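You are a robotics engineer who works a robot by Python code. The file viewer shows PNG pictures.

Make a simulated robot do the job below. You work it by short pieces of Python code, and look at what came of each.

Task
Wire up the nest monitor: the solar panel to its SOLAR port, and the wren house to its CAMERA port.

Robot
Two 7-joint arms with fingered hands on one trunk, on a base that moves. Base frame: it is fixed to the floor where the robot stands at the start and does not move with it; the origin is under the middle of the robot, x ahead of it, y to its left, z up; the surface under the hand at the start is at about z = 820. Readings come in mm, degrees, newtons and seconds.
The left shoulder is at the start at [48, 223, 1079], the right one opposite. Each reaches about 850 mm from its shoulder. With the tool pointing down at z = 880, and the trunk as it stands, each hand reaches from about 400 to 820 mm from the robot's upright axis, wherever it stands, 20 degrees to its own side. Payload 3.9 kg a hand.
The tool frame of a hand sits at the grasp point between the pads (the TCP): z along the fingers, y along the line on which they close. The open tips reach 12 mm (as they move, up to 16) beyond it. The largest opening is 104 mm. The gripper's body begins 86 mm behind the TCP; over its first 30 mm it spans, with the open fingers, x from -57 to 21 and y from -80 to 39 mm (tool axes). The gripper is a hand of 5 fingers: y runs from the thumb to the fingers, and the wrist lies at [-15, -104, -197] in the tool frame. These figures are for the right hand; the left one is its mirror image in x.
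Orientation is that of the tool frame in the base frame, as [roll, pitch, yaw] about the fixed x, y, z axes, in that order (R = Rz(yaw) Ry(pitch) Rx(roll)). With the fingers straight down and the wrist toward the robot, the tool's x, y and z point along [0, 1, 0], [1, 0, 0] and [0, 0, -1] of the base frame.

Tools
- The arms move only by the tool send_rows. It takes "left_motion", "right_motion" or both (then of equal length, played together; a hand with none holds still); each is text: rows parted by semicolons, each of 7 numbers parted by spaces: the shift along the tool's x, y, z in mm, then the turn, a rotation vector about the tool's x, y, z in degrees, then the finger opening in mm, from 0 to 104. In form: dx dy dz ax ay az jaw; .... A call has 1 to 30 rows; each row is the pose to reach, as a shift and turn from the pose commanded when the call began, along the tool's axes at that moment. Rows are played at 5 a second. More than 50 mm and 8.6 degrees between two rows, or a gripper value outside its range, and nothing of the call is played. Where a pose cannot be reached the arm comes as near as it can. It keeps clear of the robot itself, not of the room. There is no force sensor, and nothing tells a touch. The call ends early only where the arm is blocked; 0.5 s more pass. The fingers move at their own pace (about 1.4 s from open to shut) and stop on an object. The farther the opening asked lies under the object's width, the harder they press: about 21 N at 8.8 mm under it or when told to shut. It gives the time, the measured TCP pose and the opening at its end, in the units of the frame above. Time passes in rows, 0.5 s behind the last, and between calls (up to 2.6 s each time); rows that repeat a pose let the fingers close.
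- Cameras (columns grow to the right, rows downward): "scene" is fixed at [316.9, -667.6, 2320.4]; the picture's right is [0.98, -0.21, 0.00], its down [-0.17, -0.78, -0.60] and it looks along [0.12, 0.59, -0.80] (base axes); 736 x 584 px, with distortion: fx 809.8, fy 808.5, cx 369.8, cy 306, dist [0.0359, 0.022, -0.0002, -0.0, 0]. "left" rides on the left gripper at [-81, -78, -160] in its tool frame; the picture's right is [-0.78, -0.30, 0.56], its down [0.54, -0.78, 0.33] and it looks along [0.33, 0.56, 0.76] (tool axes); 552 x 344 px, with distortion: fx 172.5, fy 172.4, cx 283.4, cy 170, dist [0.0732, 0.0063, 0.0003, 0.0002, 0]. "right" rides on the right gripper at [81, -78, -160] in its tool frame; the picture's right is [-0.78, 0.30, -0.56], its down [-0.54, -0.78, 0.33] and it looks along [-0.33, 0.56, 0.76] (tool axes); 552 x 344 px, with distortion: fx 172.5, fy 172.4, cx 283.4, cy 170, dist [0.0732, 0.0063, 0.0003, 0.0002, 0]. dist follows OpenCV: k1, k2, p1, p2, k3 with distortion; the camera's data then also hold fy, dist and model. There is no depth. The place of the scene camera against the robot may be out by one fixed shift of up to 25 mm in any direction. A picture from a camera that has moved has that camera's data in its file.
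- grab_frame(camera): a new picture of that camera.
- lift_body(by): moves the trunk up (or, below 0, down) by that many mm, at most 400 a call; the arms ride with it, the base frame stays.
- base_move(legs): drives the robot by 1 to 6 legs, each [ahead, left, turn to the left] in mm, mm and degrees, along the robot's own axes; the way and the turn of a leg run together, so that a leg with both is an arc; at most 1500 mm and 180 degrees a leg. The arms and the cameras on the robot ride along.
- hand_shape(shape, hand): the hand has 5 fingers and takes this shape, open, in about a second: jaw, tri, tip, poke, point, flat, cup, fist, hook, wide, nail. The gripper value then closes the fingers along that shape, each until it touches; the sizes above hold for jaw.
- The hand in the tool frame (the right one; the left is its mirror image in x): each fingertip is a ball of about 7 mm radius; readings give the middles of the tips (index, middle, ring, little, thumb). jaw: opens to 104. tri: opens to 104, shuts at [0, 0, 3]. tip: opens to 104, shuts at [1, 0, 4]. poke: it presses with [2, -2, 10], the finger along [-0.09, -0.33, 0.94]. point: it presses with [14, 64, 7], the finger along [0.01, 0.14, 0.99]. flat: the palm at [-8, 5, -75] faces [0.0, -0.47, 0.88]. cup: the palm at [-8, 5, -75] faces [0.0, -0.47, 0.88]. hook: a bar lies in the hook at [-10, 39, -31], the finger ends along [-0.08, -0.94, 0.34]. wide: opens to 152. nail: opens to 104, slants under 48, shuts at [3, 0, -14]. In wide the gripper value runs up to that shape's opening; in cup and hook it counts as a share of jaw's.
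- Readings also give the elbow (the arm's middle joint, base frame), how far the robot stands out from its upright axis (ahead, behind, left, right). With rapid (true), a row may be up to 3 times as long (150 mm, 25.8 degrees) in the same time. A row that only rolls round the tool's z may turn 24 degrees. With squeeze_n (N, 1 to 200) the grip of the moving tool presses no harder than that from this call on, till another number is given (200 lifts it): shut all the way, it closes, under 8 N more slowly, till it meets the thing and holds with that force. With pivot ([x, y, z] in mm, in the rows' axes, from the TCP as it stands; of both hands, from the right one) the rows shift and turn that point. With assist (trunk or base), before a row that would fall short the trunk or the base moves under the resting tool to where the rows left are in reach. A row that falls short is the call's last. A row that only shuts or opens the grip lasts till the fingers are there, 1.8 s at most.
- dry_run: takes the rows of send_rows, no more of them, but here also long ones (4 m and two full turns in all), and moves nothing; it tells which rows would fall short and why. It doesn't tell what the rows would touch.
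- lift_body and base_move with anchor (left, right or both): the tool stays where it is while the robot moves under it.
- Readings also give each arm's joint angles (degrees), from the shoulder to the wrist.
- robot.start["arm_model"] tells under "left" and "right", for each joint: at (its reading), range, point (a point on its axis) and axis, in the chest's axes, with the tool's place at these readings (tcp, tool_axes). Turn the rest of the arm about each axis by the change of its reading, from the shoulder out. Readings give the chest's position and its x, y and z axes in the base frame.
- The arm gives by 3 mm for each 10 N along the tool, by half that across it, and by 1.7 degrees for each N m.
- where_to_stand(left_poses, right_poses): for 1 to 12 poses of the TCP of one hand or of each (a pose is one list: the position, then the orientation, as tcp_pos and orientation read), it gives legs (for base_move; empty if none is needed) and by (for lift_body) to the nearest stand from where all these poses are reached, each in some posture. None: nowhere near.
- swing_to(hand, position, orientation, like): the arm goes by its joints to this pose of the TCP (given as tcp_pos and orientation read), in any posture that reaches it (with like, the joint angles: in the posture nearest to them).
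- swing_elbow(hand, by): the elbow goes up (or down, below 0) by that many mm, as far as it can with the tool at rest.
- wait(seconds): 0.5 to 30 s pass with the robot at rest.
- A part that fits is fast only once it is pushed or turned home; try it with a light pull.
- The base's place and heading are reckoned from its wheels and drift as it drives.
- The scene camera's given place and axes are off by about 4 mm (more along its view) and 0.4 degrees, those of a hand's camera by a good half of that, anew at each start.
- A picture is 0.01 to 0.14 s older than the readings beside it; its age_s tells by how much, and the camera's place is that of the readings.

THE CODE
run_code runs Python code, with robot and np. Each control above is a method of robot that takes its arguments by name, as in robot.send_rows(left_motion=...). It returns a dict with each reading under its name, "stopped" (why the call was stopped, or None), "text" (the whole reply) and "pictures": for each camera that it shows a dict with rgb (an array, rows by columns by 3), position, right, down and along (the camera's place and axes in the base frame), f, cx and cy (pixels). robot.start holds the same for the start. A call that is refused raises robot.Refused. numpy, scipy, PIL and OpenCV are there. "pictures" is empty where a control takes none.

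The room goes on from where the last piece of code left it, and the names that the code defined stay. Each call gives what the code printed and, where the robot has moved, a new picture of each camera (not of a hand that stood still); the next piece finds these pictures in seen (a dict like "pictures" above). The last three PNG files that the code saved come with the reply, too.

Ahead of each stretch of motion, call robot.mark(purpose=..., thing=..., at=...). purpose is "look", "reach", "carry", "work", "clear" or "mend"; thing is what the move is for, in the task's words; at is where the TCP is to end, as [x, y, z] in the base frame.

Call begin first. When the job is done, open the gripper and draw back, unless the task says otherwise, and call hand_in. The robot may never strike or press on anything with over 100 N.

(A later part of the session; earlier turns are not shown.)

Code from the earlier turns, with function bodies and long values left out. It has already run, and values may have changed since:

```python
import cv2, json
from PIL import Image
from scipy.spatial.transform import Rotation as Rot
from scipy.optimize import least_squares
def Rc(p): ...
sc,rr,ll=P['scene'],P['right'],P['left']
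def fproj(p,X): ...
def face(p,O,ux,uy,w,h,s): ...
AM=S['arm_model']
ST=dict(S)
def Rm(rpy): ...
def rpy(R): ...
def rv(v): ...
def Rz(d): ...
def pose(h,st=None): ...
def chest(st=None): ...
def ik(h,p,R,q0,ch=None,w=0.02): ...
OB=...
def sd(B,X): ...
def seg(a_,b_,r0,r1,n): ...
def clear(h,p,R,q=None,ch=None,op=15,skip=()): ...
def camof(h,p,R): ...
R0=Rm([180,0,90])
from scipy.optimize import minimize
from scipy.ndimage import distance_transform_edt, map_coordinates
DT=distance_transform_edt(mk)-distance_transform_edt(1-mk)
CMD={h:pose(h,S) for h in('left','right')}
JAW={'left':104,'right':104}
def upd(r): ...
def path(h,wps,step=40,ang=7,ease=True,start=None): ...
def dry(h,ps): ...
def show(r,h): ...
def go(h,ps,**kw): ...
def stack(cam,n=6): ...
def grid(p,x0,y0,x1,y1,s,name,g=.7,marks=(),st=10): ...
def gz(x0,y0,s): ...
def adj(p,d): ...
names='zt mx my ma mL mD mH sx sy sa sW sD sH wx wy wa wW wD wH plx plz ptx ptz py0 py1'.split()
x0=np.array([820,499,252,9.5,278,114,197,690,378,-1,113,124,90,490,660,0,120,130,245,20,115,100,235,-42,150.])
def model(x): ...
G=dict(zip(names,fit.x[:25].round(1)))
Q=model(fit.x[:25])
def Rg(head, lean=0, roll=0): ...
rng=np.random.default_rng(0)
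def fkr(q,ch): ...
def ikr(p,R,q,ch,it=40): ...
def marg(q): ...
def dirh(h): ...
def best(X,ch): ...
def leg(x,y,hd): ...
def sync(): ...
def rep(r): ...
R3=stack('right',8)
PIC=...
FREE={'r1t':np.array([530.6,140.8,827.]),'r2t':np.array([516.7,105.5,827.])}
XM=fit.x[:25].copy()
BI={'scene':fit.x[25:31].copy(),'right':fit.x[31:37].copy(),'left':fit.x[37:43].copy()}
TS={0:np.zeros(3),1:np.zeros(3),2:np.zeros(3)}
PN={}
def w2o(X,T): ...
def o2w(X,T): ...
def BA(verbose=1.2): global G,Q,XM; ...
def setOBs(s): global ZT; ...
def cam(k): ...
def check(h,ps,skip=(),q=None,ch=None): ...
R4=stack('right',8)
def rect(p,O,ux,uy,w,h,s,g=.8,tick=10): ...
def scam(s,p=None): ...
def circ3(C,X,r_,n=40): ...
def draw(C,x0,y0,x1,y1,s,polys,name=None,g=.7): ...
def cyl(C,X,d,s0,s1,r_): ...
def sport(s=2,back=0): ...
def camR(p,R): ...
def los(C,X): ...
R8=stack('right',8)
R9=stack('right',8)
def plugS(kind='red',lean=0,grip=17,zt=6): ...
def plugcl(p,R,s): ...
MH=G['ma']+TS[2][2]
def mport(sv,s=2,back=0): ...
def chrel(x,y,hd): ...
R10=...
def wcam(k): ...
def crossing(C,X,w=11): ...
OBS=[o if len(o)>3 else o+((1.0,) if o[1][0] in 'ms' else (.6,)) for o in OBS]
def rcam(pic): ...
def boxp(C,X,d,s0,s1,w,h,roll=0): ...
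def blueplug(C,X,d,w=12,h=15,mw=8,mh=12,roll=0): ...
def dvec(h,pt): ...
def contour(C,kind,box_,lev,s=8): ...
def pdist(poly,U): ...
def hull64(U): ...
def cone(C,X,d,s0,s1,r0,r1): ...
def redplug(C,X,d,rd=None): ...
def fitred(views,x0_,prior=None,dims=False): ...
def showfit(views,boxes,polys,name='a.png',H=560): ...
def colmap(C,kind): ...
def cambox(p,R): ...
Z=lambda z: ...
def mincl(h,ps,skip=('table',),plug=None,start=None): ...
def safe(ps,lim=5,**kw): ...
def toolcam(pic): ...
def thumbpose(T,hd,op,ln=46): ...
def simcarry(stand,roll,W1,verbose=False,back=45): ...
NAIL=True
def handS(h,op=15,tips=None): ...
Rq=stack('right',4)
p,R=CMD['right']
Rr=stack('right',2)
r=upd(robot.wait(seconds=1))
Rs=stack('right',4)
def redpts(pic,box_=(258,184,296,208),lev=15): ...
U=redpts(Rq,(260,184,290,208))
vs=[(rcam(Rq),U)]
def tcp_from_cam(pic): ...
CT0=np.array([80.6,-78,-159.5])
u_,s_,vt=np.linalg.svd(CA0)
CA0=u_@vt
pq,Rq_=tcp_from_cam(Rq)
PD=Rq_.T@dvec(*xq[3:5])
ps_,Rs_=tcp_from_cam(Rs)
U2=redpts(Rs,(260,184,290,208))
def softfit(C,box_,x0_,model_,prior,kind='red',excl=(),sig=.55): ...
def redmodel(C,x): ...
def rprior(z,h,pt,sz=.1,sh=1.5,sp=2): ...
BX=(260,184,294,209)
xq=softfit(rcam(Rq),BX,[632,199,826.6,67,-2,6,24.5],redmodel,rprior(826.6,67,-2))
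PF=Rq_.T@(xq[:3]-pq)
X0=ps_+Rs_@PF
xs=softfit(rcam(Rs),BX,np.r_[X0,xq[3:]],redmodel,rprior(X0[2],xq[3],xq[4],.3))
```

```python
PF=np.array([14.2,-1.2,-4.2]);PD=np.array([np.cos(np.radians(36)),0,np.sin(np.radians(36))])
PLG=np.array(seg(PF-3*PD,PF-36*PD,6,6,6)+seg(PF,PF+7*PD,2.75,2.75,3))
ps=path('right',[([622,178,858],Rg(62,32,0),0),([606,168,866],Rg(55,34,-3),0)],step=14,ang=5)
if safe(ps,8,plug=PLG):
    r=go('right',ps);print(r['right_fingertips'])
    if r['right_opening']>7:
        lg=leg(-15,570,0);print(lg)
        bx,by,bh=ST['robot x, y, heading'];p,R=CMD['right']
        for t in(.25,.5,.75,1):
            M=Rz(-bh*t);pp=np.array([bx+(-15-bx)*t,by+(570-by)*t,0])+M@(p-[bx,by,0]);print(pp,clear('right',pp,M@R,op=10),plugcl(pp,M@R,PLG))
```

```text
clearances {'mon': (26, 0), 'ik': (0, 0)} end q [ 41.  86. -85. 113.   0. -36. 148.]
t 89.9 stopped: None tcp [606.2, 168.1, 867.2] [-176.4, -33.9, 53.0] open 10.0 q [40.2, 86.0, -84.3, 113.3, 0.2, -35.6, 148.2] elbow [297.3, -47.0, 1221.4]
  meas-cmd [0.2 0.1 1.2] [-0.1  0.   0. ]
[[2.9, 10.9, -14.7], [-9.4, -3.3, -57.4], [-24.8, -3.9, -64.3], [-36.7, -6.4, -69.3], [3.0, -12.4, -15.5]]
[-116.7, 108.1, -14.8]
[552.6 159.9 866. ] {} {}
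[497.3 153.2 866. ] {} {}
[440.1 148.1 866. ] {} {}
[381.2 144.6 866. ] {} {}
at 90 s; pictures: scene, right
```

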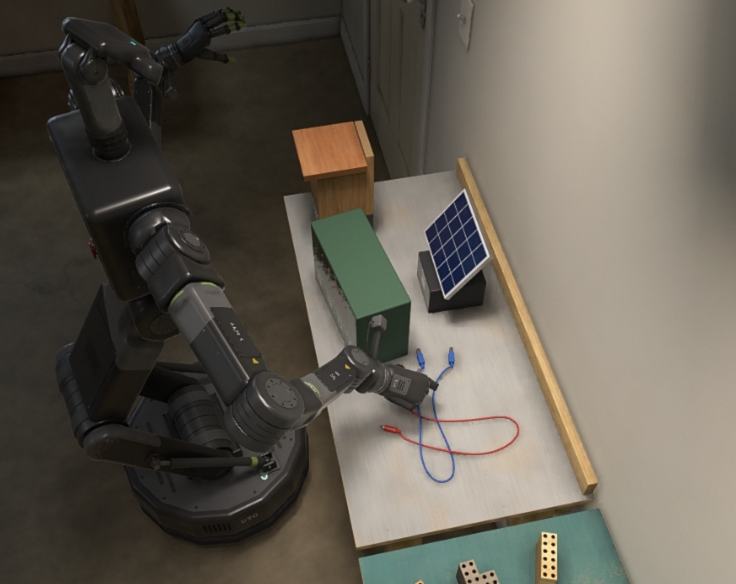

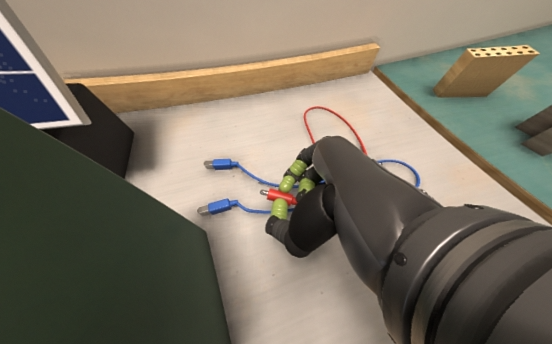

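```python
def basesim(stand,plug=None,op=10):
    bx,by,bh=ST['robot x, y, heading'];p,R=CMD['right'];ok=True
    for t in(.25,.5,.75,1):
        M=Rz((stand[2]-bh)*t);pp=np.array([bx+(stand[0]-bx)*t,by+(stand[1]-by)*t,0])+M@(p-[bx,by,0]);c1=clear('right',pp,M@R,op=op);c2_=plugcl(pp,M@R,plug) if plug is not None else {}
        print(pp,c1,c2_);ok&=all(v[0]>15 for v in c1.values()) and all(v>15 for v in c2_.values())
    return ok
def drive(stand):
    b0=np.array(ST['robot x, y, heading']);r=upd(robot.base_move(legs=[leg(*stand)]));b1=np.array(r['robot x, y, heading']);M=Rz(b1[2]-b0[2])
    for h in('left','right'):
        p,R=CMD[h];CMD[h]=(np.array([b1[0],b1[1],0])+M@(p-[b0[0],b0[1],0]),M@R)
    print(b1);show(r,'right');return r
stand=(5,575,4);c_=chrel(*stand)
print([(roll,[round(best((mport(172,2,back)-[0,0,11],Rg(MH,36,roll)),c_)[0]) for back in(8,50)]) for roll in(0,-15,-30)])
if basesim(stand,PLG):
    r=drive(stand);print(r['right_fingertips'])
    Rt=stack('right',6);SC9=stack('scene',6)
    grid(SC9,330,320,540,500,5,'b.png');Image.fromarray(np.hstack([grid(q,245,165,310,230,10,None) for q in(Rs,Rt)])).save('a.png')
```

```text
[(0, [13, 12]), (-15, [22, 17]), (-30, [26, 22])]
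[563.5 169.4 866. ] {} {}
[520.  171.6 866. ] {} {}
[475.4 174.5 866. ] {} {}
[429.9 178.3 866. ] {} {}
[ 12.  569.9   3.9]
t 91.7 stopped: None tcp [430.7, 177.8, 867.6] [-176.5, -33.9, 42.2] open 10.0 q [40.2, 86.1, -84.4, 113.3, 0.2, -35.4, 148.1] elbow [85.4, 27.0, 1220.2]
  meas-cmd [-5.5  5.4  1.6] [-0.1 -0.   0.1]
[[2.9, 10.9, -14.7], [-9.4, -3.3, -57.4], [-24.8, -3.9, -64.3], [-36.7, -6.4, -69.3], [3.0, -12.4, -15.5]]
at 92 s; pictures: scene, right, left, b.png, a.png
```

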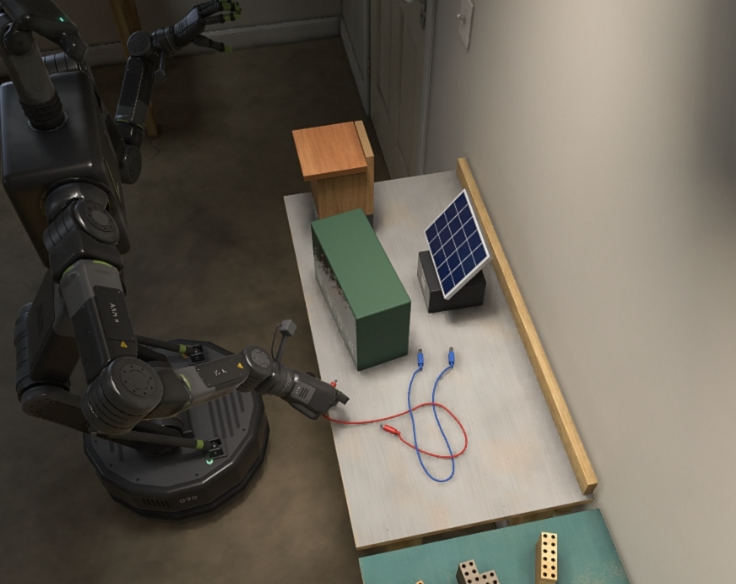

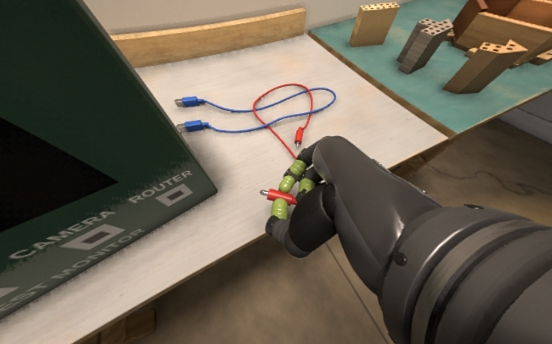

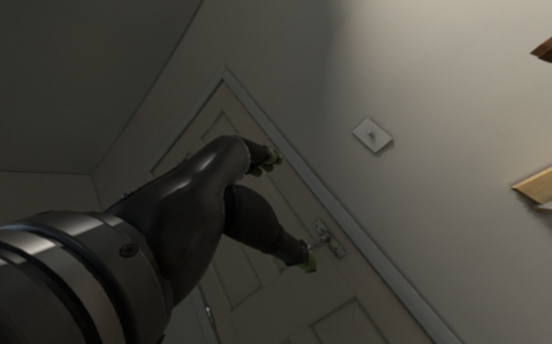

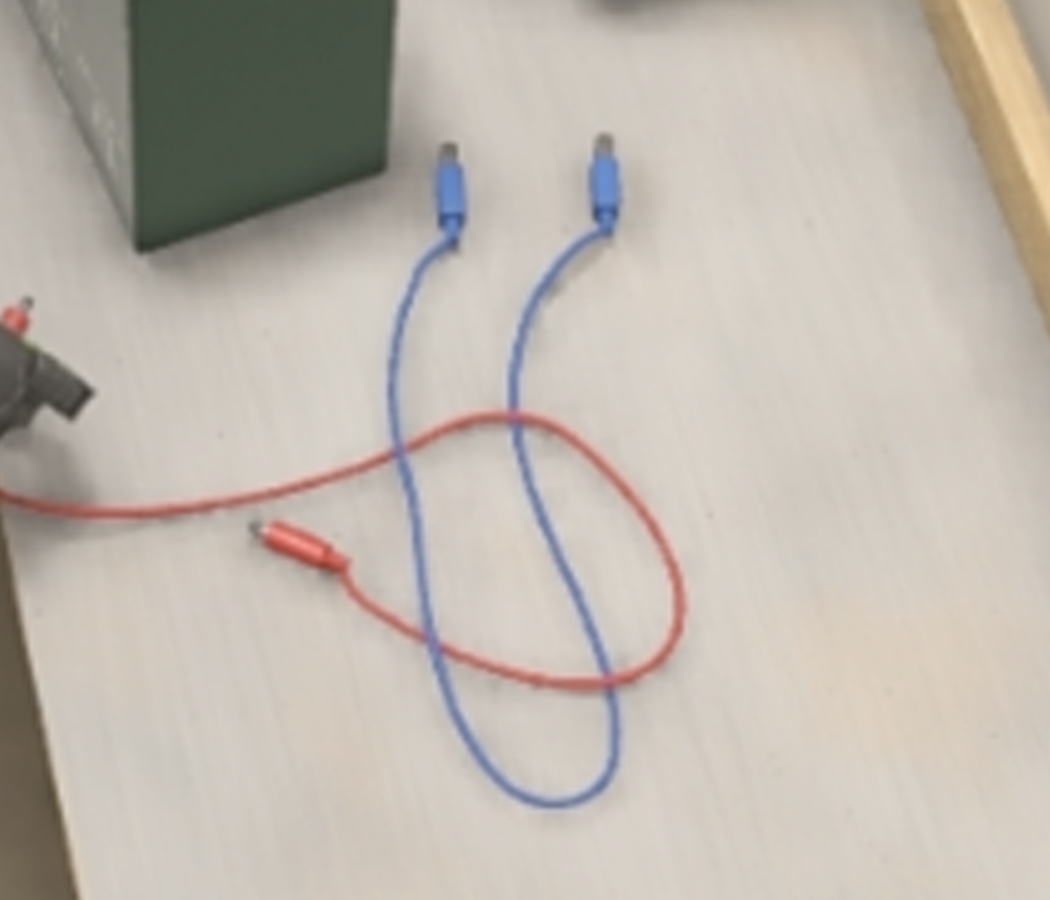

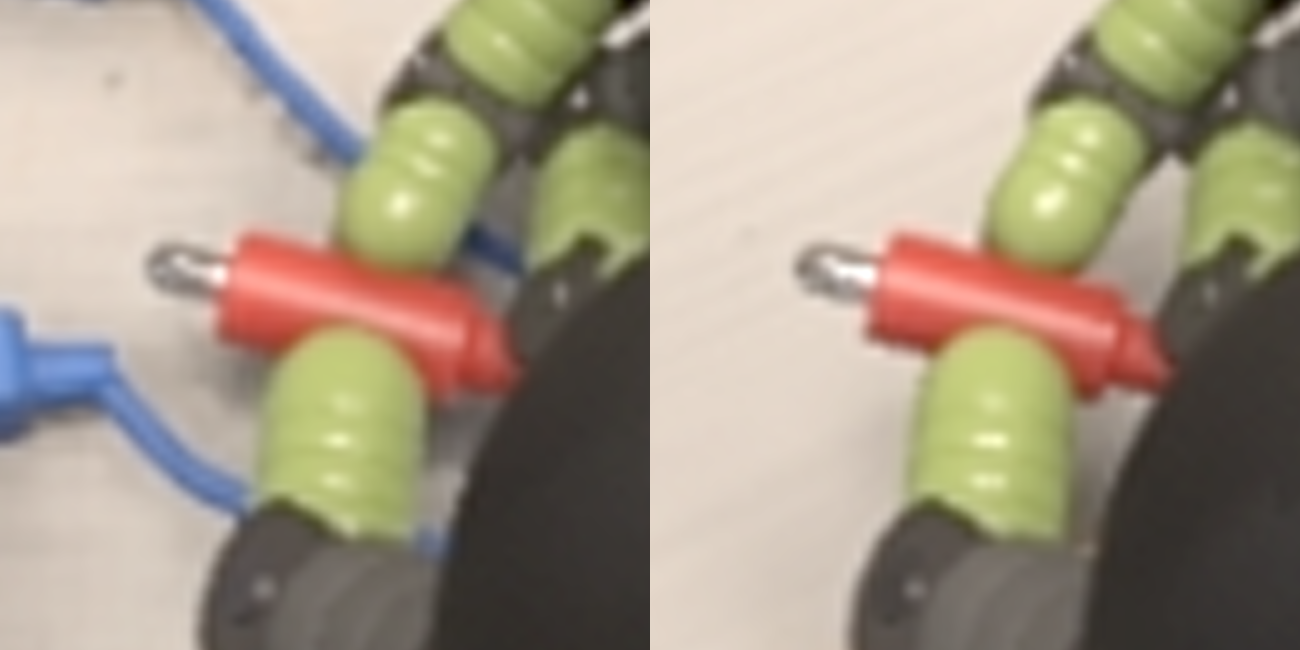

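```python
CMD['right']=tcp_from_cam(Rt);print(CMD['right'][0],rpy(CMD['right'][1]))
TS[3]=TS[2].copy();PIC['Rt']=(Rt,'right',3)
Image.fromarray(np.vstack([rect(wcam(k),Q['mbnf'],-Rz(G['ma'])[:,1],[0,0,1],(-285,15),(-10,85),4.4,g=.6) for k in('Rt','L1')])).save('a.png')
grid(Rt,0,100,260,344,4.5,'b.png',marks=fproj(wcam('Rt'),np.array([Q['mbnf'],Q['mbnb']])))
```

```text
[429.  176.3 866.7] [-176.4  -33.9   42.1]
at 92 s; pictures: a.png, b.png
```

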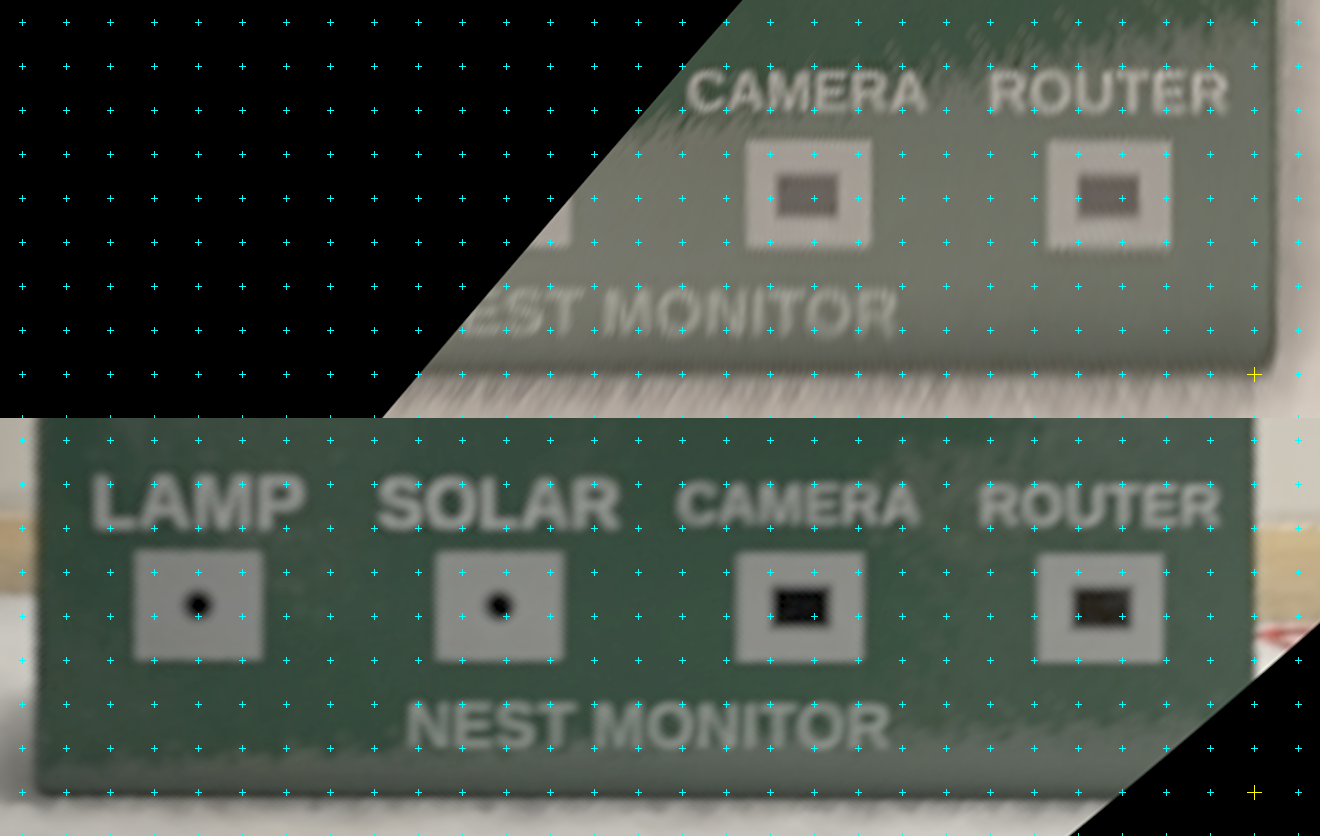

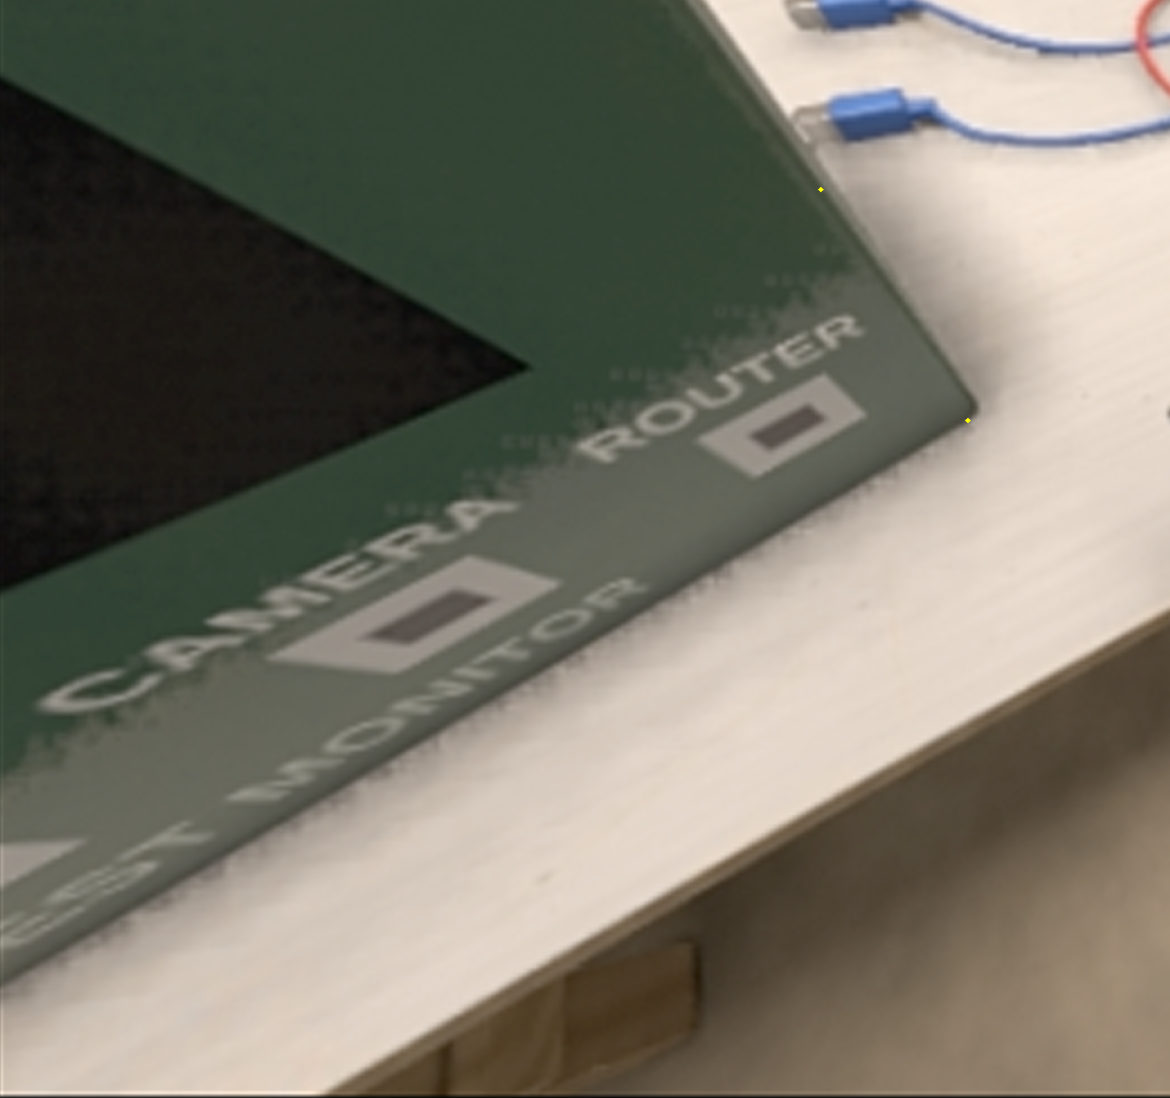

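```python
def edge1(prof,t,t0,sign,w=3.5):
    g=np.gradient(prof)*sign;k=np.abs(t-t0)<w;g=np.maximum(g,0)*k;g=np.maximum(g-.3*g.max(),0);return (g*t).sum()/g.sum()
def plate(C,X,ux,hw=14.3,hh=12.3,verbose=False):
    uz=np.array([0,0,1.])
    for _ in range(3):
        A_=(face(C,X,ux,uz,(-20,20.01),(-18.01,18),4).astype(float).mean(2)/255)**2.2;tu=np.arange(A_.shape[1])/4-20;tv=18-np.arange(A_.shape[0])/4
        pu=A_[np.abs(tv)<9].mean(0);pv=A_[:,np.abs(tu)<11].mean(1)
        l_,r_=edge1(pu,tu,-hw,1),edge1(pu,tu,hw,-1);t_,b_=edge1(pv,tv,hh,1),edge1(pv,tv,-hh,-1)
        X=X+ux*(l_+r_)/2+uz*(t_+b_)/2
    if verbose: print('plate',X,round(r_-l_,2),round(t_-b_,2))
    return X
def corner(C,X,ux,su,sv):
    uz=np.array([0,0,1.])
    for _ in range(3):
        A_=(face(C,X,ux,uz,(-16,16.01),(-16.01,16),4).astype(float).mean(2)/255)**2.2;tu=np.arange(A_.shape[1])/4-16;tv=16-np.arange(A_.shape[0])/4
        pu=A_[(tv*sv>4)].mean(0);pv=A_[:,(tu*su>4)].mean(1);X=X+ux*edge1(pu,tu,0,-su,5)+uz*edge1(pv,tv,0,sv,5)
    return X
MUX=-Rz(G['ma'])[:,1];SV={'mp0':34.8,'mp1':103.2,'mp2':171.6,'mp3':240}
def addplates(k,L,corners=()):
    C=wcam(k)
    for n in L:
        X0=FREE.get(n,Q['mbnf']-MUX*SV[n]+[0,0,42]);X=plate(C,X0,MUX,verbose=True);FREE.setdefault(n,X);OBS.append((k,n,tuple(fproj(C,X[None])[0]),.25))
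    for n in corners:
        sv_,su={'sc0':(53,-1),'sc1':(221.5,1)}[n];X=corner(C,FREE.get(n,Q['mbnf']-MUX*sv_+[0,0,94]),MUX,su,1);print(n,X);FREE.setdefault(n,X);OBS.append((k,n,tuple(fproj(C,X[None])[0]),.4))
addplates('L1',['mp0','mp1','mp2','mp3'],['sc0','sc1']);addplates('Rt',['mp0','mp1'],['sc0']);addplates('R5',['mp0']);addplates('R4',['mp0','mp1'])
OBS.append(('Rt','mbnf',gz(0,100,4.5)(978,412),1.))
# points on the monitor's face are kept near its plane
def BA(verbose=1.2,quiet=False):
    global XM,G,Q
    pk=[k for k in PIC if PIC[k][1]!='scene'];tk=[k for k in TS if k];fk_=list(FREE)
    v0=np.r_[XM,BI['scene'],BI['right'],BI['left'],np.ravel([TS[k] for k in tk]),np.ravel([PN.get(k,np.zeros(6)) for k in pk]),np.ravel([FREE[k] for k in fk_])]
    def un(v):
        i=43;bi=dict(zip(('scene','right','left'),v[25:43].reshape(3,6)));T={0:np.zeros(3),**dict(zip(tk,v[i:i+3*len(tk)].reshape(-1,3)))};i+=3*len(tk)
        pn=dict(zip(pk,v[i:i+6*len(pk)].reshape(-1,6)));i+=6*len(pk);return v[:25],bi,T,pn,dict(zip(fk_,v[i:].reshape(-1,3)))
    by={k:[o for o in OBS if o[0]==k] for k in PIC};order=[o for k in PIC for o in by[k]]
    UV={k:np.array([o[2] for o in by[k]]) for k in PIC};SG={k:np.array([[o[3] if len(o)>3 else .5] for o in by[k]]) for k in PIC};RC={k:Rc(PIC[k][0]) for k in PIC}
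    def f(v):
        x,bi,T,pn,F=un(v);Qq={**model(x),**F};r=[]
        for k,(p,cn,s) in PIC.items():
            if not by[k]: continue
            r.append(((fproj(adj(p,bi[cn]+pn.get(k,0)),w2o([Qq[o[1]] for o in by[k]],T[s]))-UV[k])/SG[k]).ravel())
        r+=[bi['scene']/[13,13,13,.3,.3,.3],bi['right']/[1.8,1.8,1.8,.25,.25,.25],bi['left']/[1.8,1.8,1.8,.25,.25,.25],(x-x0)/100]+[pn[k]/[.6,.6,.6,.1,.1,.1] for k in pk]+[(T[k]-T[k-1])/[15,15,.5] for k in tk]
        nm=Rz(x[3])[:,0];mp=np.array([F[k] for k in F if k[:2]=='mp']);dd=(np.array([F[k] for k in F if k[:2] in('mp','sc')])-Qq['mbnf'])@nm
        r+=[(dd-dd.mean())/.15,[(dd.mean()+1.2)/.8],(mp[:,2]-mp[:,2].mean())/.1,np.diff(mp@Rz(x[3])[:,1],2)/.1]
        if 'sp' in F:
            l_=Rz(-x[9])@(F['sp']-Qq['sbnf']);r.append([(l_[0]+1.2)/.8,(l_[1]-x[10]/2)/.6,(F['sp'][2]-mp[:,2].mean())/.4])
        if 'wp' in F:
            l_=Rz(-x[15])@(F['wp']-Qq['wbnf']);r.append([(l_[0]+1.2)/1.5,(F['wp'][2]-mp[:,2].mean())/.4])
        return np.concatenate(r)
    ft=least_squares(f,v0,loss='soft_l1',x_scale='jac',max_nfev=8);x,bi,T,pn,F=un(ft.x);XM=x;BI.update(bi);TS.update(T);PN.update(pn);FREE.update(F)
    G=dict(zip(names,x));Q=model(x)
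    if not quiet: print({k:round(float(v),1) for k,v in G.items()})
    print('bias',{k:v.round(2).tolist() for k,v in bi.items()});print('T',{k:v.round(2).tolist() for k,v in T.items()});print({k:v.round(1).tolist() for k,v in F.items() if k[0] not in 'gr'})
    print('out',[(o[0],o[1],e.round(1).tolist()) for o,e in zip(order,ft.fun[:2*len(order)].reshape(-1,2)) if np.abs(e).max()>verbose*2]);print('pn',{k:v.round(1).tolist() for k,v in list(pn.items())[-5:]})
import time;t0=time.time();BA();setOBs(3);print(time.time()-t0)
```

```text
plate [494.4 287.5 863.2] 27.67 24.04
plate [483.  354.7 863.4] 27.96 24.08
plate [471.6 422.2 863.7] 27.98 24.06
plate [460.1 489.6 863.9] 28.02 24.05
sc0 [491.5 304.6 914.1]
sc1 [463.1 471.8 914.9]
plate [494.8 285.5 862.3] 27.7 23.75
plate [483.3 352.9 862.4] 27.95 23.89
sc0 [491.8 302.9 913.2]
plate [493.6 292.5 859.5] 28.34 24.81
plate [493.5 293.1 859.1] 28.26 24.48
plate [481.8 361.8 858.4] 28.9 24.75
{'zt': 821.3, 'mx': 500.4, 'my': 253.0, 'ma': 9.6, 'mL': 276.8, 'mD': 117.2, 'mH': 194.0, 'sx': 689.1, 'sy': 372.2, 'sa': -0.9, 'sW': 116.5, 'sD': 126.6, 'sH': 81.2, 'wx': 486.1, 'wy': 626.1, 'wa': 0.6, 'wW': 118.4, 'wD': 128.8, 'wH': 266.2, 'plx': 20.1, 'plz': 102.2, 'ptx': 105.8, 'ptz': 224.2, 'py0': -40.4, 'py1': 156.9}
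bias {'scene': [13.55, 1.58, 4.52, 0.12, -0.08, -0.1], 'right': [2.72, 2.62, -1.01, -0.01, -0.09, 0.33], 'left': [0.28, 1.0, 2.46, 0.19, -0.02, 0.07]}
T {0: [0.0, 0.0, 0.0], 1: [-4.79, -12.45, -0.22], 2: [-3.62, -12.61, -0.34], 3: [-3.23, -14.27, -0.18]}
{'mp0': [494.3, 287.4, 863.5], 'mp1': [482.9, 354.8, 863.5], 'mp2': [471.5, 422.2, 863.6], 'mp3': [460.1, 489.6, 863.6], 'sc0': [491.4, 304.7, 914.2], 'sc1': [463.1, 471.8, 914.9]}
out [('R4', 'mp0', [4.4, 3.3]), ('R4', 'mp1', [5.0, 1.1]), ('R5', 'mp0', [6.0, 0.5]), ('Rt', 'mp0', [0.1, -3.8]), ('Rt', 'mp1', [0.2, -3.7]), ('Rt', 'sc0', [0.5, -3.2])]
pn {'R8': [-0.5, 0.4, 0.2, 0.0, 0.0, 0.0], 'R9': [0.2, -0.0, -0.4, -0.0, -0.0, -0.0], 'R10': [0.2, -0.2, -0.2, -0.1, -0.0, 0.0], 'R7': [0.1, 0.4, 0.1, 0.0, -0.0, -0.1], 'Rt': [-0.2, 0.2, -0.3, 0.0, 0.0, 0.0]}
3.652491807937622
at 92 s; pictures: none, as the robot has not moved
```

```python
OBS=[o for o in OBS if not(o[0] in('R4','R5') and o[1][:2]=='mp')]
_ls=least_squares
def gn(f,v0,**kw):
    from types import SimpleNamespace
    v=v0.copy()
    for it in range(5):
        r=f(v);w=(1+(r/1.5)**2)**-.25
        if it<3: J=np.array([(f(v+1e-3*e)-r)/1e-3 for e in np.eye(len(v))]).T
        v=v-np.linalg.lstsq(np.vstack([J*w[:,None],1e-3*np.eye(len(v))]),np.r_[r*w,np.zeros(len(v))],rcond=None)[0]
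    return SimpleNamespace(x=v,fun=f(v))
_BA=BA
def BA(*a_,**k):
    global least_squares
    least_squares=gn
    try: _BA(*a_,**k)
    finally: least_squares=_ls
BA();setOBs(3)
CMD['right']=tcp_from_cam(Rt);p,R=CMD['right']
X=p+R@PF;d=R@PD;print(X,d)
def hp(d): return np.degrees(np.arctan2(d[1],d[0])),np.degrees(np.arcsin(d[2]))
C=scam(3,SC9);print(hp(d))
Image.fromarray(np.hstack([draw(C,322,372,346,396,24,redplug(C,X,d)),grid(C,322,372,346,396,24,None)])).save('a.png')
```

```text
{'zt': 821.0, 'mx': 500.2, 'my': 253.0, 'ma': 9.6, 'mL': 276.6, 'mD': 117.2, 'mH': 194.5, 'sx': 689.1, 'sy': 372.3, 'sa': -0.8, 'sW': 116.5, 'sD': 126.6, 'sH': 81.4, 'wx': 485.6, 'wy': 625.8, 'wa': 0.7, 'wW': 118.5, 'wD': 129.2, 'wH': 266.7, 'plx': 19.9, 'plz': 102.5, 'ptx': 105.7, 'ptz': 224.5, 'py0': -40.4, 'py1': 156.8}
bias {'scene': [13.39, 1.21, 4.53, 0.14, -0.08, -0.08], 'right': [2.7, 2.64, -1.01, -0.02, -0.09, 0.34], 'left': [0.51, 1.25, 2.27, 0.2, 0.01, 0.15]}
T {0: [0.0, 0.0, 0.0], 1: [-4.64, -12.36, -0.23], 2: [-3.51, -12.59, -0.35], 3: [-2.39, -15.91, -0.39]}
{'mp0': [492.8, 288.3, 863.6], 'mp1': [481.4, 355.3, 863.6], 'mp2': [470.0, 422.3, 863.6], 'mp3': [458.6, 489.3, 863.6], 'sc0': [489.8, 305.6, 914.1], 'sc1': [461.6, 471.8, 914.5]}
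out []
pn {'R8': [-0.5, 0.4, 0.2, 0.0, 0.0, 0.0], 'R9': [0.2, -0.0, -0.3, -0.0, -0.0, -0.0], 'R10': [0.2, -0.2, -0.2, -0.0, -0.0, 0.0], 'R7': [0.1, 0.4, 0.1, 0.0, -0.0, -0.1], 'Rt': [-0.0, -0.0, -0.0, 0.0, 0.0, -0.0]}
[435.4 183.2 878.1] [ 0.7  0.7 -0. ]
(np.float64(44.21576543864723), np.float64(-2.007406021172269))
at 92 s; pictures: a.png
```

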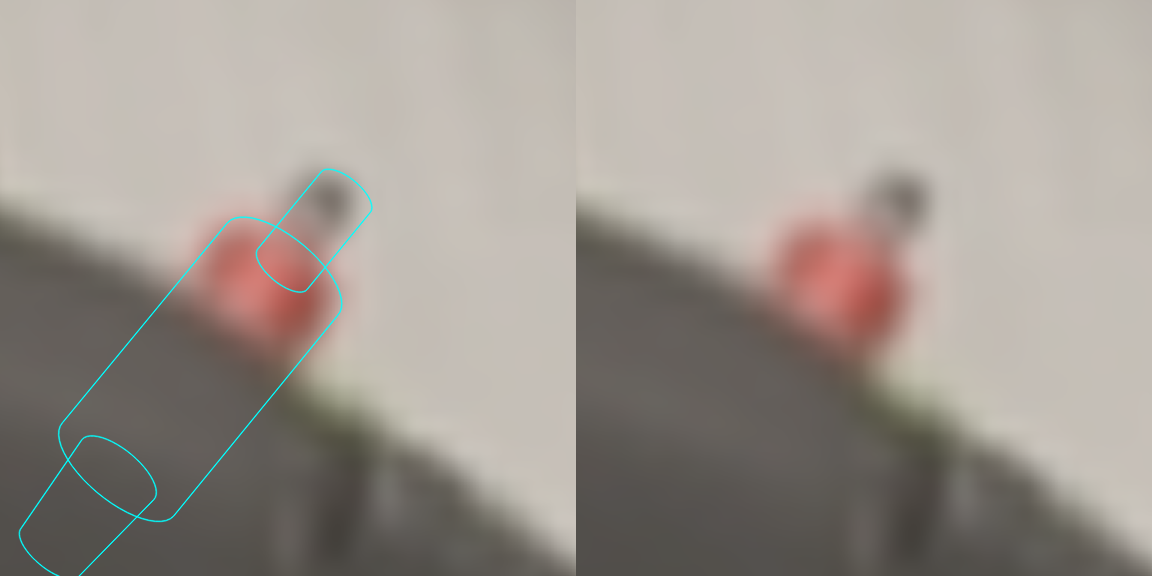

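```python
def port(n,s): return w2o(FREE[n],TS[s])
MH=G['ma']+TS[3][2];PSo=port('mp2',3);print(PSo,MH)
def Rplug(head,roll=0,PD_=None,pitch=0):
    d=PD if PD_ is None else PD_;y=np.array([0,1.,0]);y=y-d*(y@d);y/=np.linalg.norm(y);Tp=np.c_[d,y,np.cross(d,y)]
    return Rz(head)@rv([0,-pitch,0])@rv([-roll,0,0])@np.diag([1,-1,-1.])@Tp.T
def at(front,R): return np.array(front)-R@PF
PD=np.array([np.cos(np.radians(39)),0,np.sin(np.radians(39))]);RDm=Rplug(MH,-15)
ch=chest();RS=[]
for back in(0,12,45):
    X=(at(PSo-dirh(MH)*back,RDm),RDm);m,q=best(X,ch);s=handS('right',10);J=fkr(q,ch)[2]
    RS.append(np.vstack([np.c_[X[0]+s[:,:3]@RDm.T,s[:,3]],np.array(seg(J[5],J[3],62,55,5))]));print(round(m),q.round(),clear('right',*X,q,ch,op=10))
RSa=np.vstack(RS)
def leftS(op=0):
    global NAIL
    n=NAIL;NAIL=False;s=handS('left',op);NAIL=n
    return np.vstack([s,[[11,8,4,8],[28,8,0,8],[42,10,-12,8],[11,30,-25,9],[28,30,-28,9],[46,30,-40,9],[15,-104,-197,62]]])
LS=leftS()
def lscore(x,tg,RSl,RSv,show_=False,Rbase=None):
    p=x[:3]*10;R=rv(x[3:]*5)@Rbase;cm=camof('left',p,R)
    uv=fproj(cm,tg);uc=np.clip(uv,[0,0],[551,343]);d=map_coordinates(DT,[uc[:,1],uc[:,0]],order=1)-np.linalg.norm(uv-uc,axis=1)
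    u=fproj(cm,np.array([tg[0],tg[0]+[0,0,1],tg[0]+dirh(MH)]));res=np.linalg.svd(u[1:]-u[0])[1][1]
    X=p+LS[:,:3]@R.T;cl=min((sd(Bx,X)-LS[:,3]).min() for Bx in OB.values())
    cr=(np.linalg.norm(X[:,None]-RSl[None,:,:3],axis=2)-LS[:,3,None]-RSl[None,:,3]).min()
    cb=(sd((ch[0]+ch[1]@[10,0,-250],ch[1],np.array([110,150,400.])),X)-LS[:,3]).min()
    oc=99
    for t in tg[:2]:
        v=cm['position']-t;L=np.linalg.norm(v);v/=L;w=RSv[:,:3]-t;s_=np.clip(w@v,0,L);oc=min(oc,(np.linalg.norm(w-s_[:,None]*v,axis=1)-RSv[:,3]).min())
    v=cm['position']-tg[0];el=np.degrees(np.arcsin(v[2]/np.linalg.norm(v)));gr=np.degrees(np.arcsin(-(v@dirh(MH))/np.linalg.norm(v)))
    if show_: print(p.round(),rpy(R).round(),'cam',cm['position'].round(),'res',round(res,2),'vis',round(d.min()),'cl',round(cl),round(cr),round(cb),'occ',round(oc),'el',round(el),'graze',round(gr))
    return -10*res+np.sum(np.maximum(0,12-d))*.05+max(0,35-cl)*.3+max(0,55-cr)*.3+max(0,50-cb)*.3+max(0,3-oc)*1+max(0,abs(el)-12)*.1+max(0,14-gr)*.5
tg=np.array([PSo-dirh(MH)*3,PSo-dirh(MH)*12,PSo-dirh(MH)*50,PSo+[0,0,15],PSo-[0,0,15]])
ql=np.array(ST['left_joint angles']);outs=[]
for i in range(14):
    Rb_=Rz(rng.uniform(-110,0))@rv([rng.uniform(-40,40),rng.uniform(-80,0),0])@R0;c0=np.array([370,640,870.]);p0=c0-Rb_@[-81,-78,-160]
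    x0_=np.r_[p0/10,0,0,0];r=minimize(lscore,x0_,args=(tg,RSa,RS[1],False,Rb_),method='Nelder-Mead',options=dict(maxfev=500,initial_simplex=x0_+np.vstack([np.zeros(6),np.eye(6)*3])))
    outs.append((r.fun,r.x,Rb_))
for f_,x,Rb_ in sorted(outs,key=lambda o:o[0])[:7]:
    print(round(f_,1),end=' ');lscore(x,tg,RSa,RS[1],True,Rb_);q,e=ik('left',x[:3]*10,rv(x[3:]*5)@Rb_,ql);print('    ',q.round(),round(e,1))
```

```text
[467.8 407.3 863.6] 9.260824030088386
22 [  8.  20. -34. 113. -17. -93. 135.] {'table': (27, 0), 'mon': (7, 8)}
22 [  6.  21. -34. 115. -18. -93. 135.] {'table': (27, 0), 'mon': (19, 8)}
21 [  1.  22. -33. 121. -20. -94. 136.] {'table': (27, 0)}
-12.0 [ 432.  554. 1004.] [ 39. -52. 106.] cam [370. 626. 834.] res 1.21 vis 12 cl 36 55 191 occ 3 el -7 graze 14
     [   2.  -20.    8.   94.  100.  -84. -169.] 59.8
-9.9 [ 336.  577. 1043.] [-13. -54. 151.] cam [336. 705. 897.] res 0.99 vis 12 cl 96 55 139 occ 4 el 6 graze 14
     [  -2.  -20.   12.  119.   91. -104. -169.] 79.0
-9.8 [269. 561. 962.] [-32. -26. 164.] cam [340. 697. 842.] res 0.98 vis 13 cl 66 55 95 occ 3 el -4 graze 14
     [ 14.  34. -61.  92. -24.  60. -98.] 0.0
-8.3 [345. 625. 820.] [-155.   27.  109.] cam [ 342.  632. 1015.] res 1.01 vis 12 cl 35 111 150 occ 6 el 30 graze 17
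     [ -4. -20.  -1. 111.   3. -90.  15.] 0.0
-7.5 [407. 700. 990.] [ 77. -14.  28.] cam [297. 797. 863.] res 0.75 vis 12 cl 35 197 207 occ 3 el 0 graze 14
     [  17.  -12.   33.   66.  116. -112. -110.] 0.0
-7.0 [411. 541. 960.] [ 85. -59.  38.] cam [346. 684. 844.] res 0.7 vis 87 cl 36 55 235 occ 3 el -4 graze 14
     [  11.  -16.   10.   78.   93. -100. -156.] 0.0
-6.7 [473. 775. 876.] [124.  -6.  54.] cam [282. 810. 892.] res 0.67 vis 12 cl 35 294 190 occ 3 el 4 graze 15
     [  4.  -9.  29.  89.  85. -68. -99.] 0.0
at 92 s; pictures: none, as the robot has not moved
```

```python
def mkarm(h):
    m=AM[h];AX_=np.array([np.array(a_)/np.linalg.norm(a_) for a_ in m['axis']]);PT_=np.array(m['point']);AT_=np.array(m['at']);TC_=np.array(m['tcp']);TA_=Rot.from_matrix(np.array(m['tool_axes']).T).as_matrix()
    K=np.array([[[0,-a_[2],a_[1]],[a_[2],0,-a_[0]],[-a_[1],a_[0],0]] for a_ in AX_]);K2=K@K
    def fk_(q,ch):
        cp,cR=ch;R=cR.copy();t=cp.copy();pp=np.zeros((7,3));ax=np.zeros((7,3));th=np.radians(q-AT_)
        for i in range(7):
            pp[i]=R@PT_[i]+t;ax[i]=R@AX_[i];Ri=np.eye(3)+np.sin(th[i])*K[i]+(1-np.cos(th[i]))*K2[i];t=t+R@(PT_[i]-Ri@PT_[i]);R=R@Ri
        return R@TC_+t,R@TA_,pp,ax
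    return fk_
fkl=mkarm('left')
import types
ikl=types.FunctionType(ikr.__code__,{**globals(),'fkr':fkl},'ikl',ikr.__defaults__)
def ls2(x,*a_):
    q,e=ikl(x[:3]*10,rv(x[3:]*5)@a_[-1],qseed,ch,8);return lscore(x,*a_)+e*.1+max(0,8-marg(q))*.3
outs=[]
for p0,o0,qseed in(([407,700,990],[77,-14,28],np.array([17,-12,33,66,116,-105,-110.])),([400,600,960],[85,-40,35],np.array([11,-10,15,78,100,-100,-130.])),([380,600,900],[110,-30,20],np.array([11,-10,15,70,100,-90,-110.])),([345,625,820],[-155,27,109],np.array([-4,-15,-1,111,3,-90,15.])),([330,600,760],[170,0,60],np.array([0,-10,10,70,50,-70,0.]))):
    Rb_=Rm(o0);x0_=np.r_[np.array(p0)/10,0,0,0];r=minimize(ls2,x0_,args=(tg,RSa,RS[1],False,Rb_),method='Nelder-Mead',options=dict(maxfev=700,initial_simplex=x0_+np.vstack([np.zeros(6),np.eye(6)*2])))
    print(round(r.fun,1),end=' ');lscore(r.x,tg,RSa,RS[1],True,Rb_);q,e=ikl(r.x[:3]*10,rv(r.x[3:]*5)@Rb_,qseed,ch);print('    ',q.round(),round(e,1));outs.append((r.x[:3]*10,rv(r.x[3:]*5)@Rb_))
print(pose('left')[0],ST['left_orientation'],ql)
```

```text
-7.4 [411. 693. 989.] [79. -9. 29.] cam [288. 787. 871.] res 0.74 vis 12 cl 35 192 195 occ 3 el 1 graze 16
     [  14.  -13.   32.   69.  116. -107. -107.] 0.0
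-8.9 [ 385.  610. 1020.] [ 79. -34.  31.] cam [306. 728. 887.] res 0.89 vis 12 cl 39 103 204 occ 3 el 4 graze 17
     [  11.  -15.   17.   81.  112. -106. -126.] 0.0
-9.9 [ 387.  562. 1031.] [ 84. -44.  25.] cam [329. 701. 907.] res 0.99 vis 12 cl 35 61 227 occ 4 el 8 graze 15
     [  13.  -15.    9.   83.  105. -104. -130.] 0.0
-8.8 [317. 641. 759.] [-137.   44.  121.] cam [332. 720. 936.] res 0.91 vis 13 cl 44 211 152 occ 5 el 12 graze 13
     [ -5. -15.  14.  96.  32. -86.   7.] 0.0
-5.6 [392. 656. 995.] [86.  9. 14.] cam [266. 784. 920.] res 0.56 vis 12 cl 35 150 172 occ 3 el 8 graze 18
     [  8. -12.  20.  79. 116. -95. -85.] 0.0
[ 362.9 1104.9 1102.6] [107.7, -9.7, 89.0] [  4.7  11.3  62.1 107.1  99.5 -64.  -76.2]
at 92 s; pictures: none, as the robot has not moved
```

```python
CMD['left']=pose('left');JAW['left']=104
def lcheck(ps,others=None):
    q=np.array(ST['left_joint angles']);ch=chest();w={}
    for i,(p,R,j) in enumerate(ps):
        q,e=ikl(p,R,q,ch);s=leftS(j);J=fkl(q,ch)[2];X=np.vstack([np.c_[p+s[:,:3]@R.T,s[:,3]],np.array(seg(J[5],J[3],48,58,5))])
        for k,Bx in OB.items(): w[k]=min(w.get(k,(999,0)),(round(float((sd(Bx,X[:,:3])-X[:,3]).min())),i))
        if others is not None: w['right']=min(w.get('right',(999,0)),(round(float((np.linalg.norm(X[:,None,:3]-others[None,:,:3],axis=2)-X[:,3,None]-others[None,:,3]).min())),i))
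        w['ik']=min(w.get('ik',(0,0)),(-round(e,1),i))
    print({k:v for k,v in w.items() if v[0]<120},q.round());d=dry('left',ps);print(d[:200]);return all(v[0]>20 for k,v in w.items() if k!='ik') and d.startswith('every row')
LO=(np.array([383,612,1020.]),Rm([79,-34,31]))
psL=path('left',[([355,850,1065],Rm([94,-22,62]),30),(LO[0],LO[1],0)],step=42,ang=7)
if lcheck(psL,RSa):
    robot.mark(purpose='look',thing="red plug and the monitor's SOLAR port, from the side",at=[383,612,1020])
    r=go('left',psL)
```

```text
{'table': (43, 13), 'mon': (111, 13), 'wren': (74, 13), 'roof': (41, 13), 'right': (103, 13), 'ik': (0, 0)} [  11.  -18.   21.   82.  109. -109. -124.]
every row is in reach
left fingertips at the last pose, as now bent (base frame): [[349.0, 600.0, 1063.0], [361.0, 606.0, 1074.0], [371.0, 616.0, 1083.0], [376.0, 640.0, 1086.0], [420.0, 617.0, 971.0]
t 95.8 stopped: None tcp [386.1, 611.5, 1019.4] [79.0, -33.9, 31.4] open 0.0 q [8.6, 5.0, -8.2, 82.0, 134.4, -87.7, -137.2] elbow [68.7, 824.3, 931.0]
  meas-cmd [ 3.1 -0.5 -0.6] [-0.1  0.1  0.4]
at 96 s; pictures: scene, left
```

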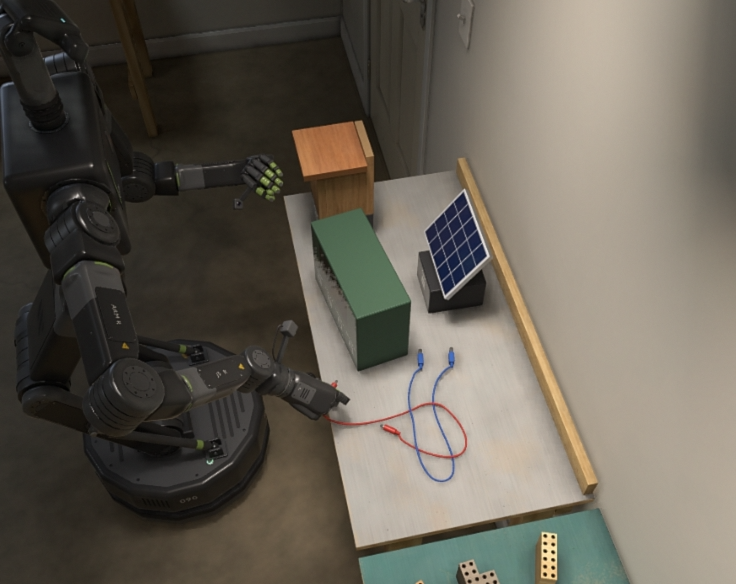

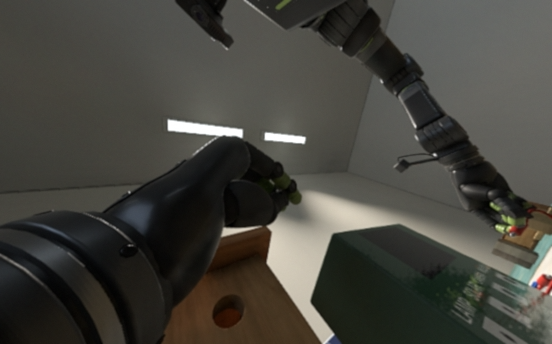

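```python
PLG=np.array(seg(PF-3*PD,PF-36*PD,6,6,6)+seg(PF,PF+7*PD,2.75,2.75,3))
robot.mark(purpose='carry',thing="red cable plug to the monitor's SOLAR port",at=[float(v) for v in at(PSo,RDm).round()])
ps=path('right',[(at([432,290,872],Rplug(26,-10)),Rplug(26,-10),0),(at(PSo-dirh(MH)*38,RDm),RDm,0)],step=28,ang=7)
if safe(ps,10,plug=PLG,skip=()):
    r=go('right',ps);print(r['right_fingertips'])
    Ru=stack('right',8);Lu=stack('left',8);SC10=stack('scene',6)
    grid(Lu,420,200,552,344,8,'a.png');grid(Ru,130,130,330,280,6,'b.png')
```

```text
clearances {'ik': (0, 0), 'table': (28, 8)} end q [  32.   42.  -73.  120.    3. -100.  171.]
t 98.4 stopped: None tcp [421.8, 401.3, 852.2] [-161.0, -37.7, -2.6] open 9.1 q [23.7, 39.4, -62.5, 119.9, -2.4, -99.6, 163.4] elbow [159.6, 163.9, 1011.9]
  meas-cmd [ 0.1 -0.5  0.7] [-0.  -0.3 -0. ]
[[2.9, 10.9, -14.7], [-9.2, -3.5, -56.4], [-25.6, -5.2, -62.2], [-36.7, -6.4, -69.3], [1.7, -11.8, -15.8]]
at 100 s; pictures: scene, right, a.png, b.png
```

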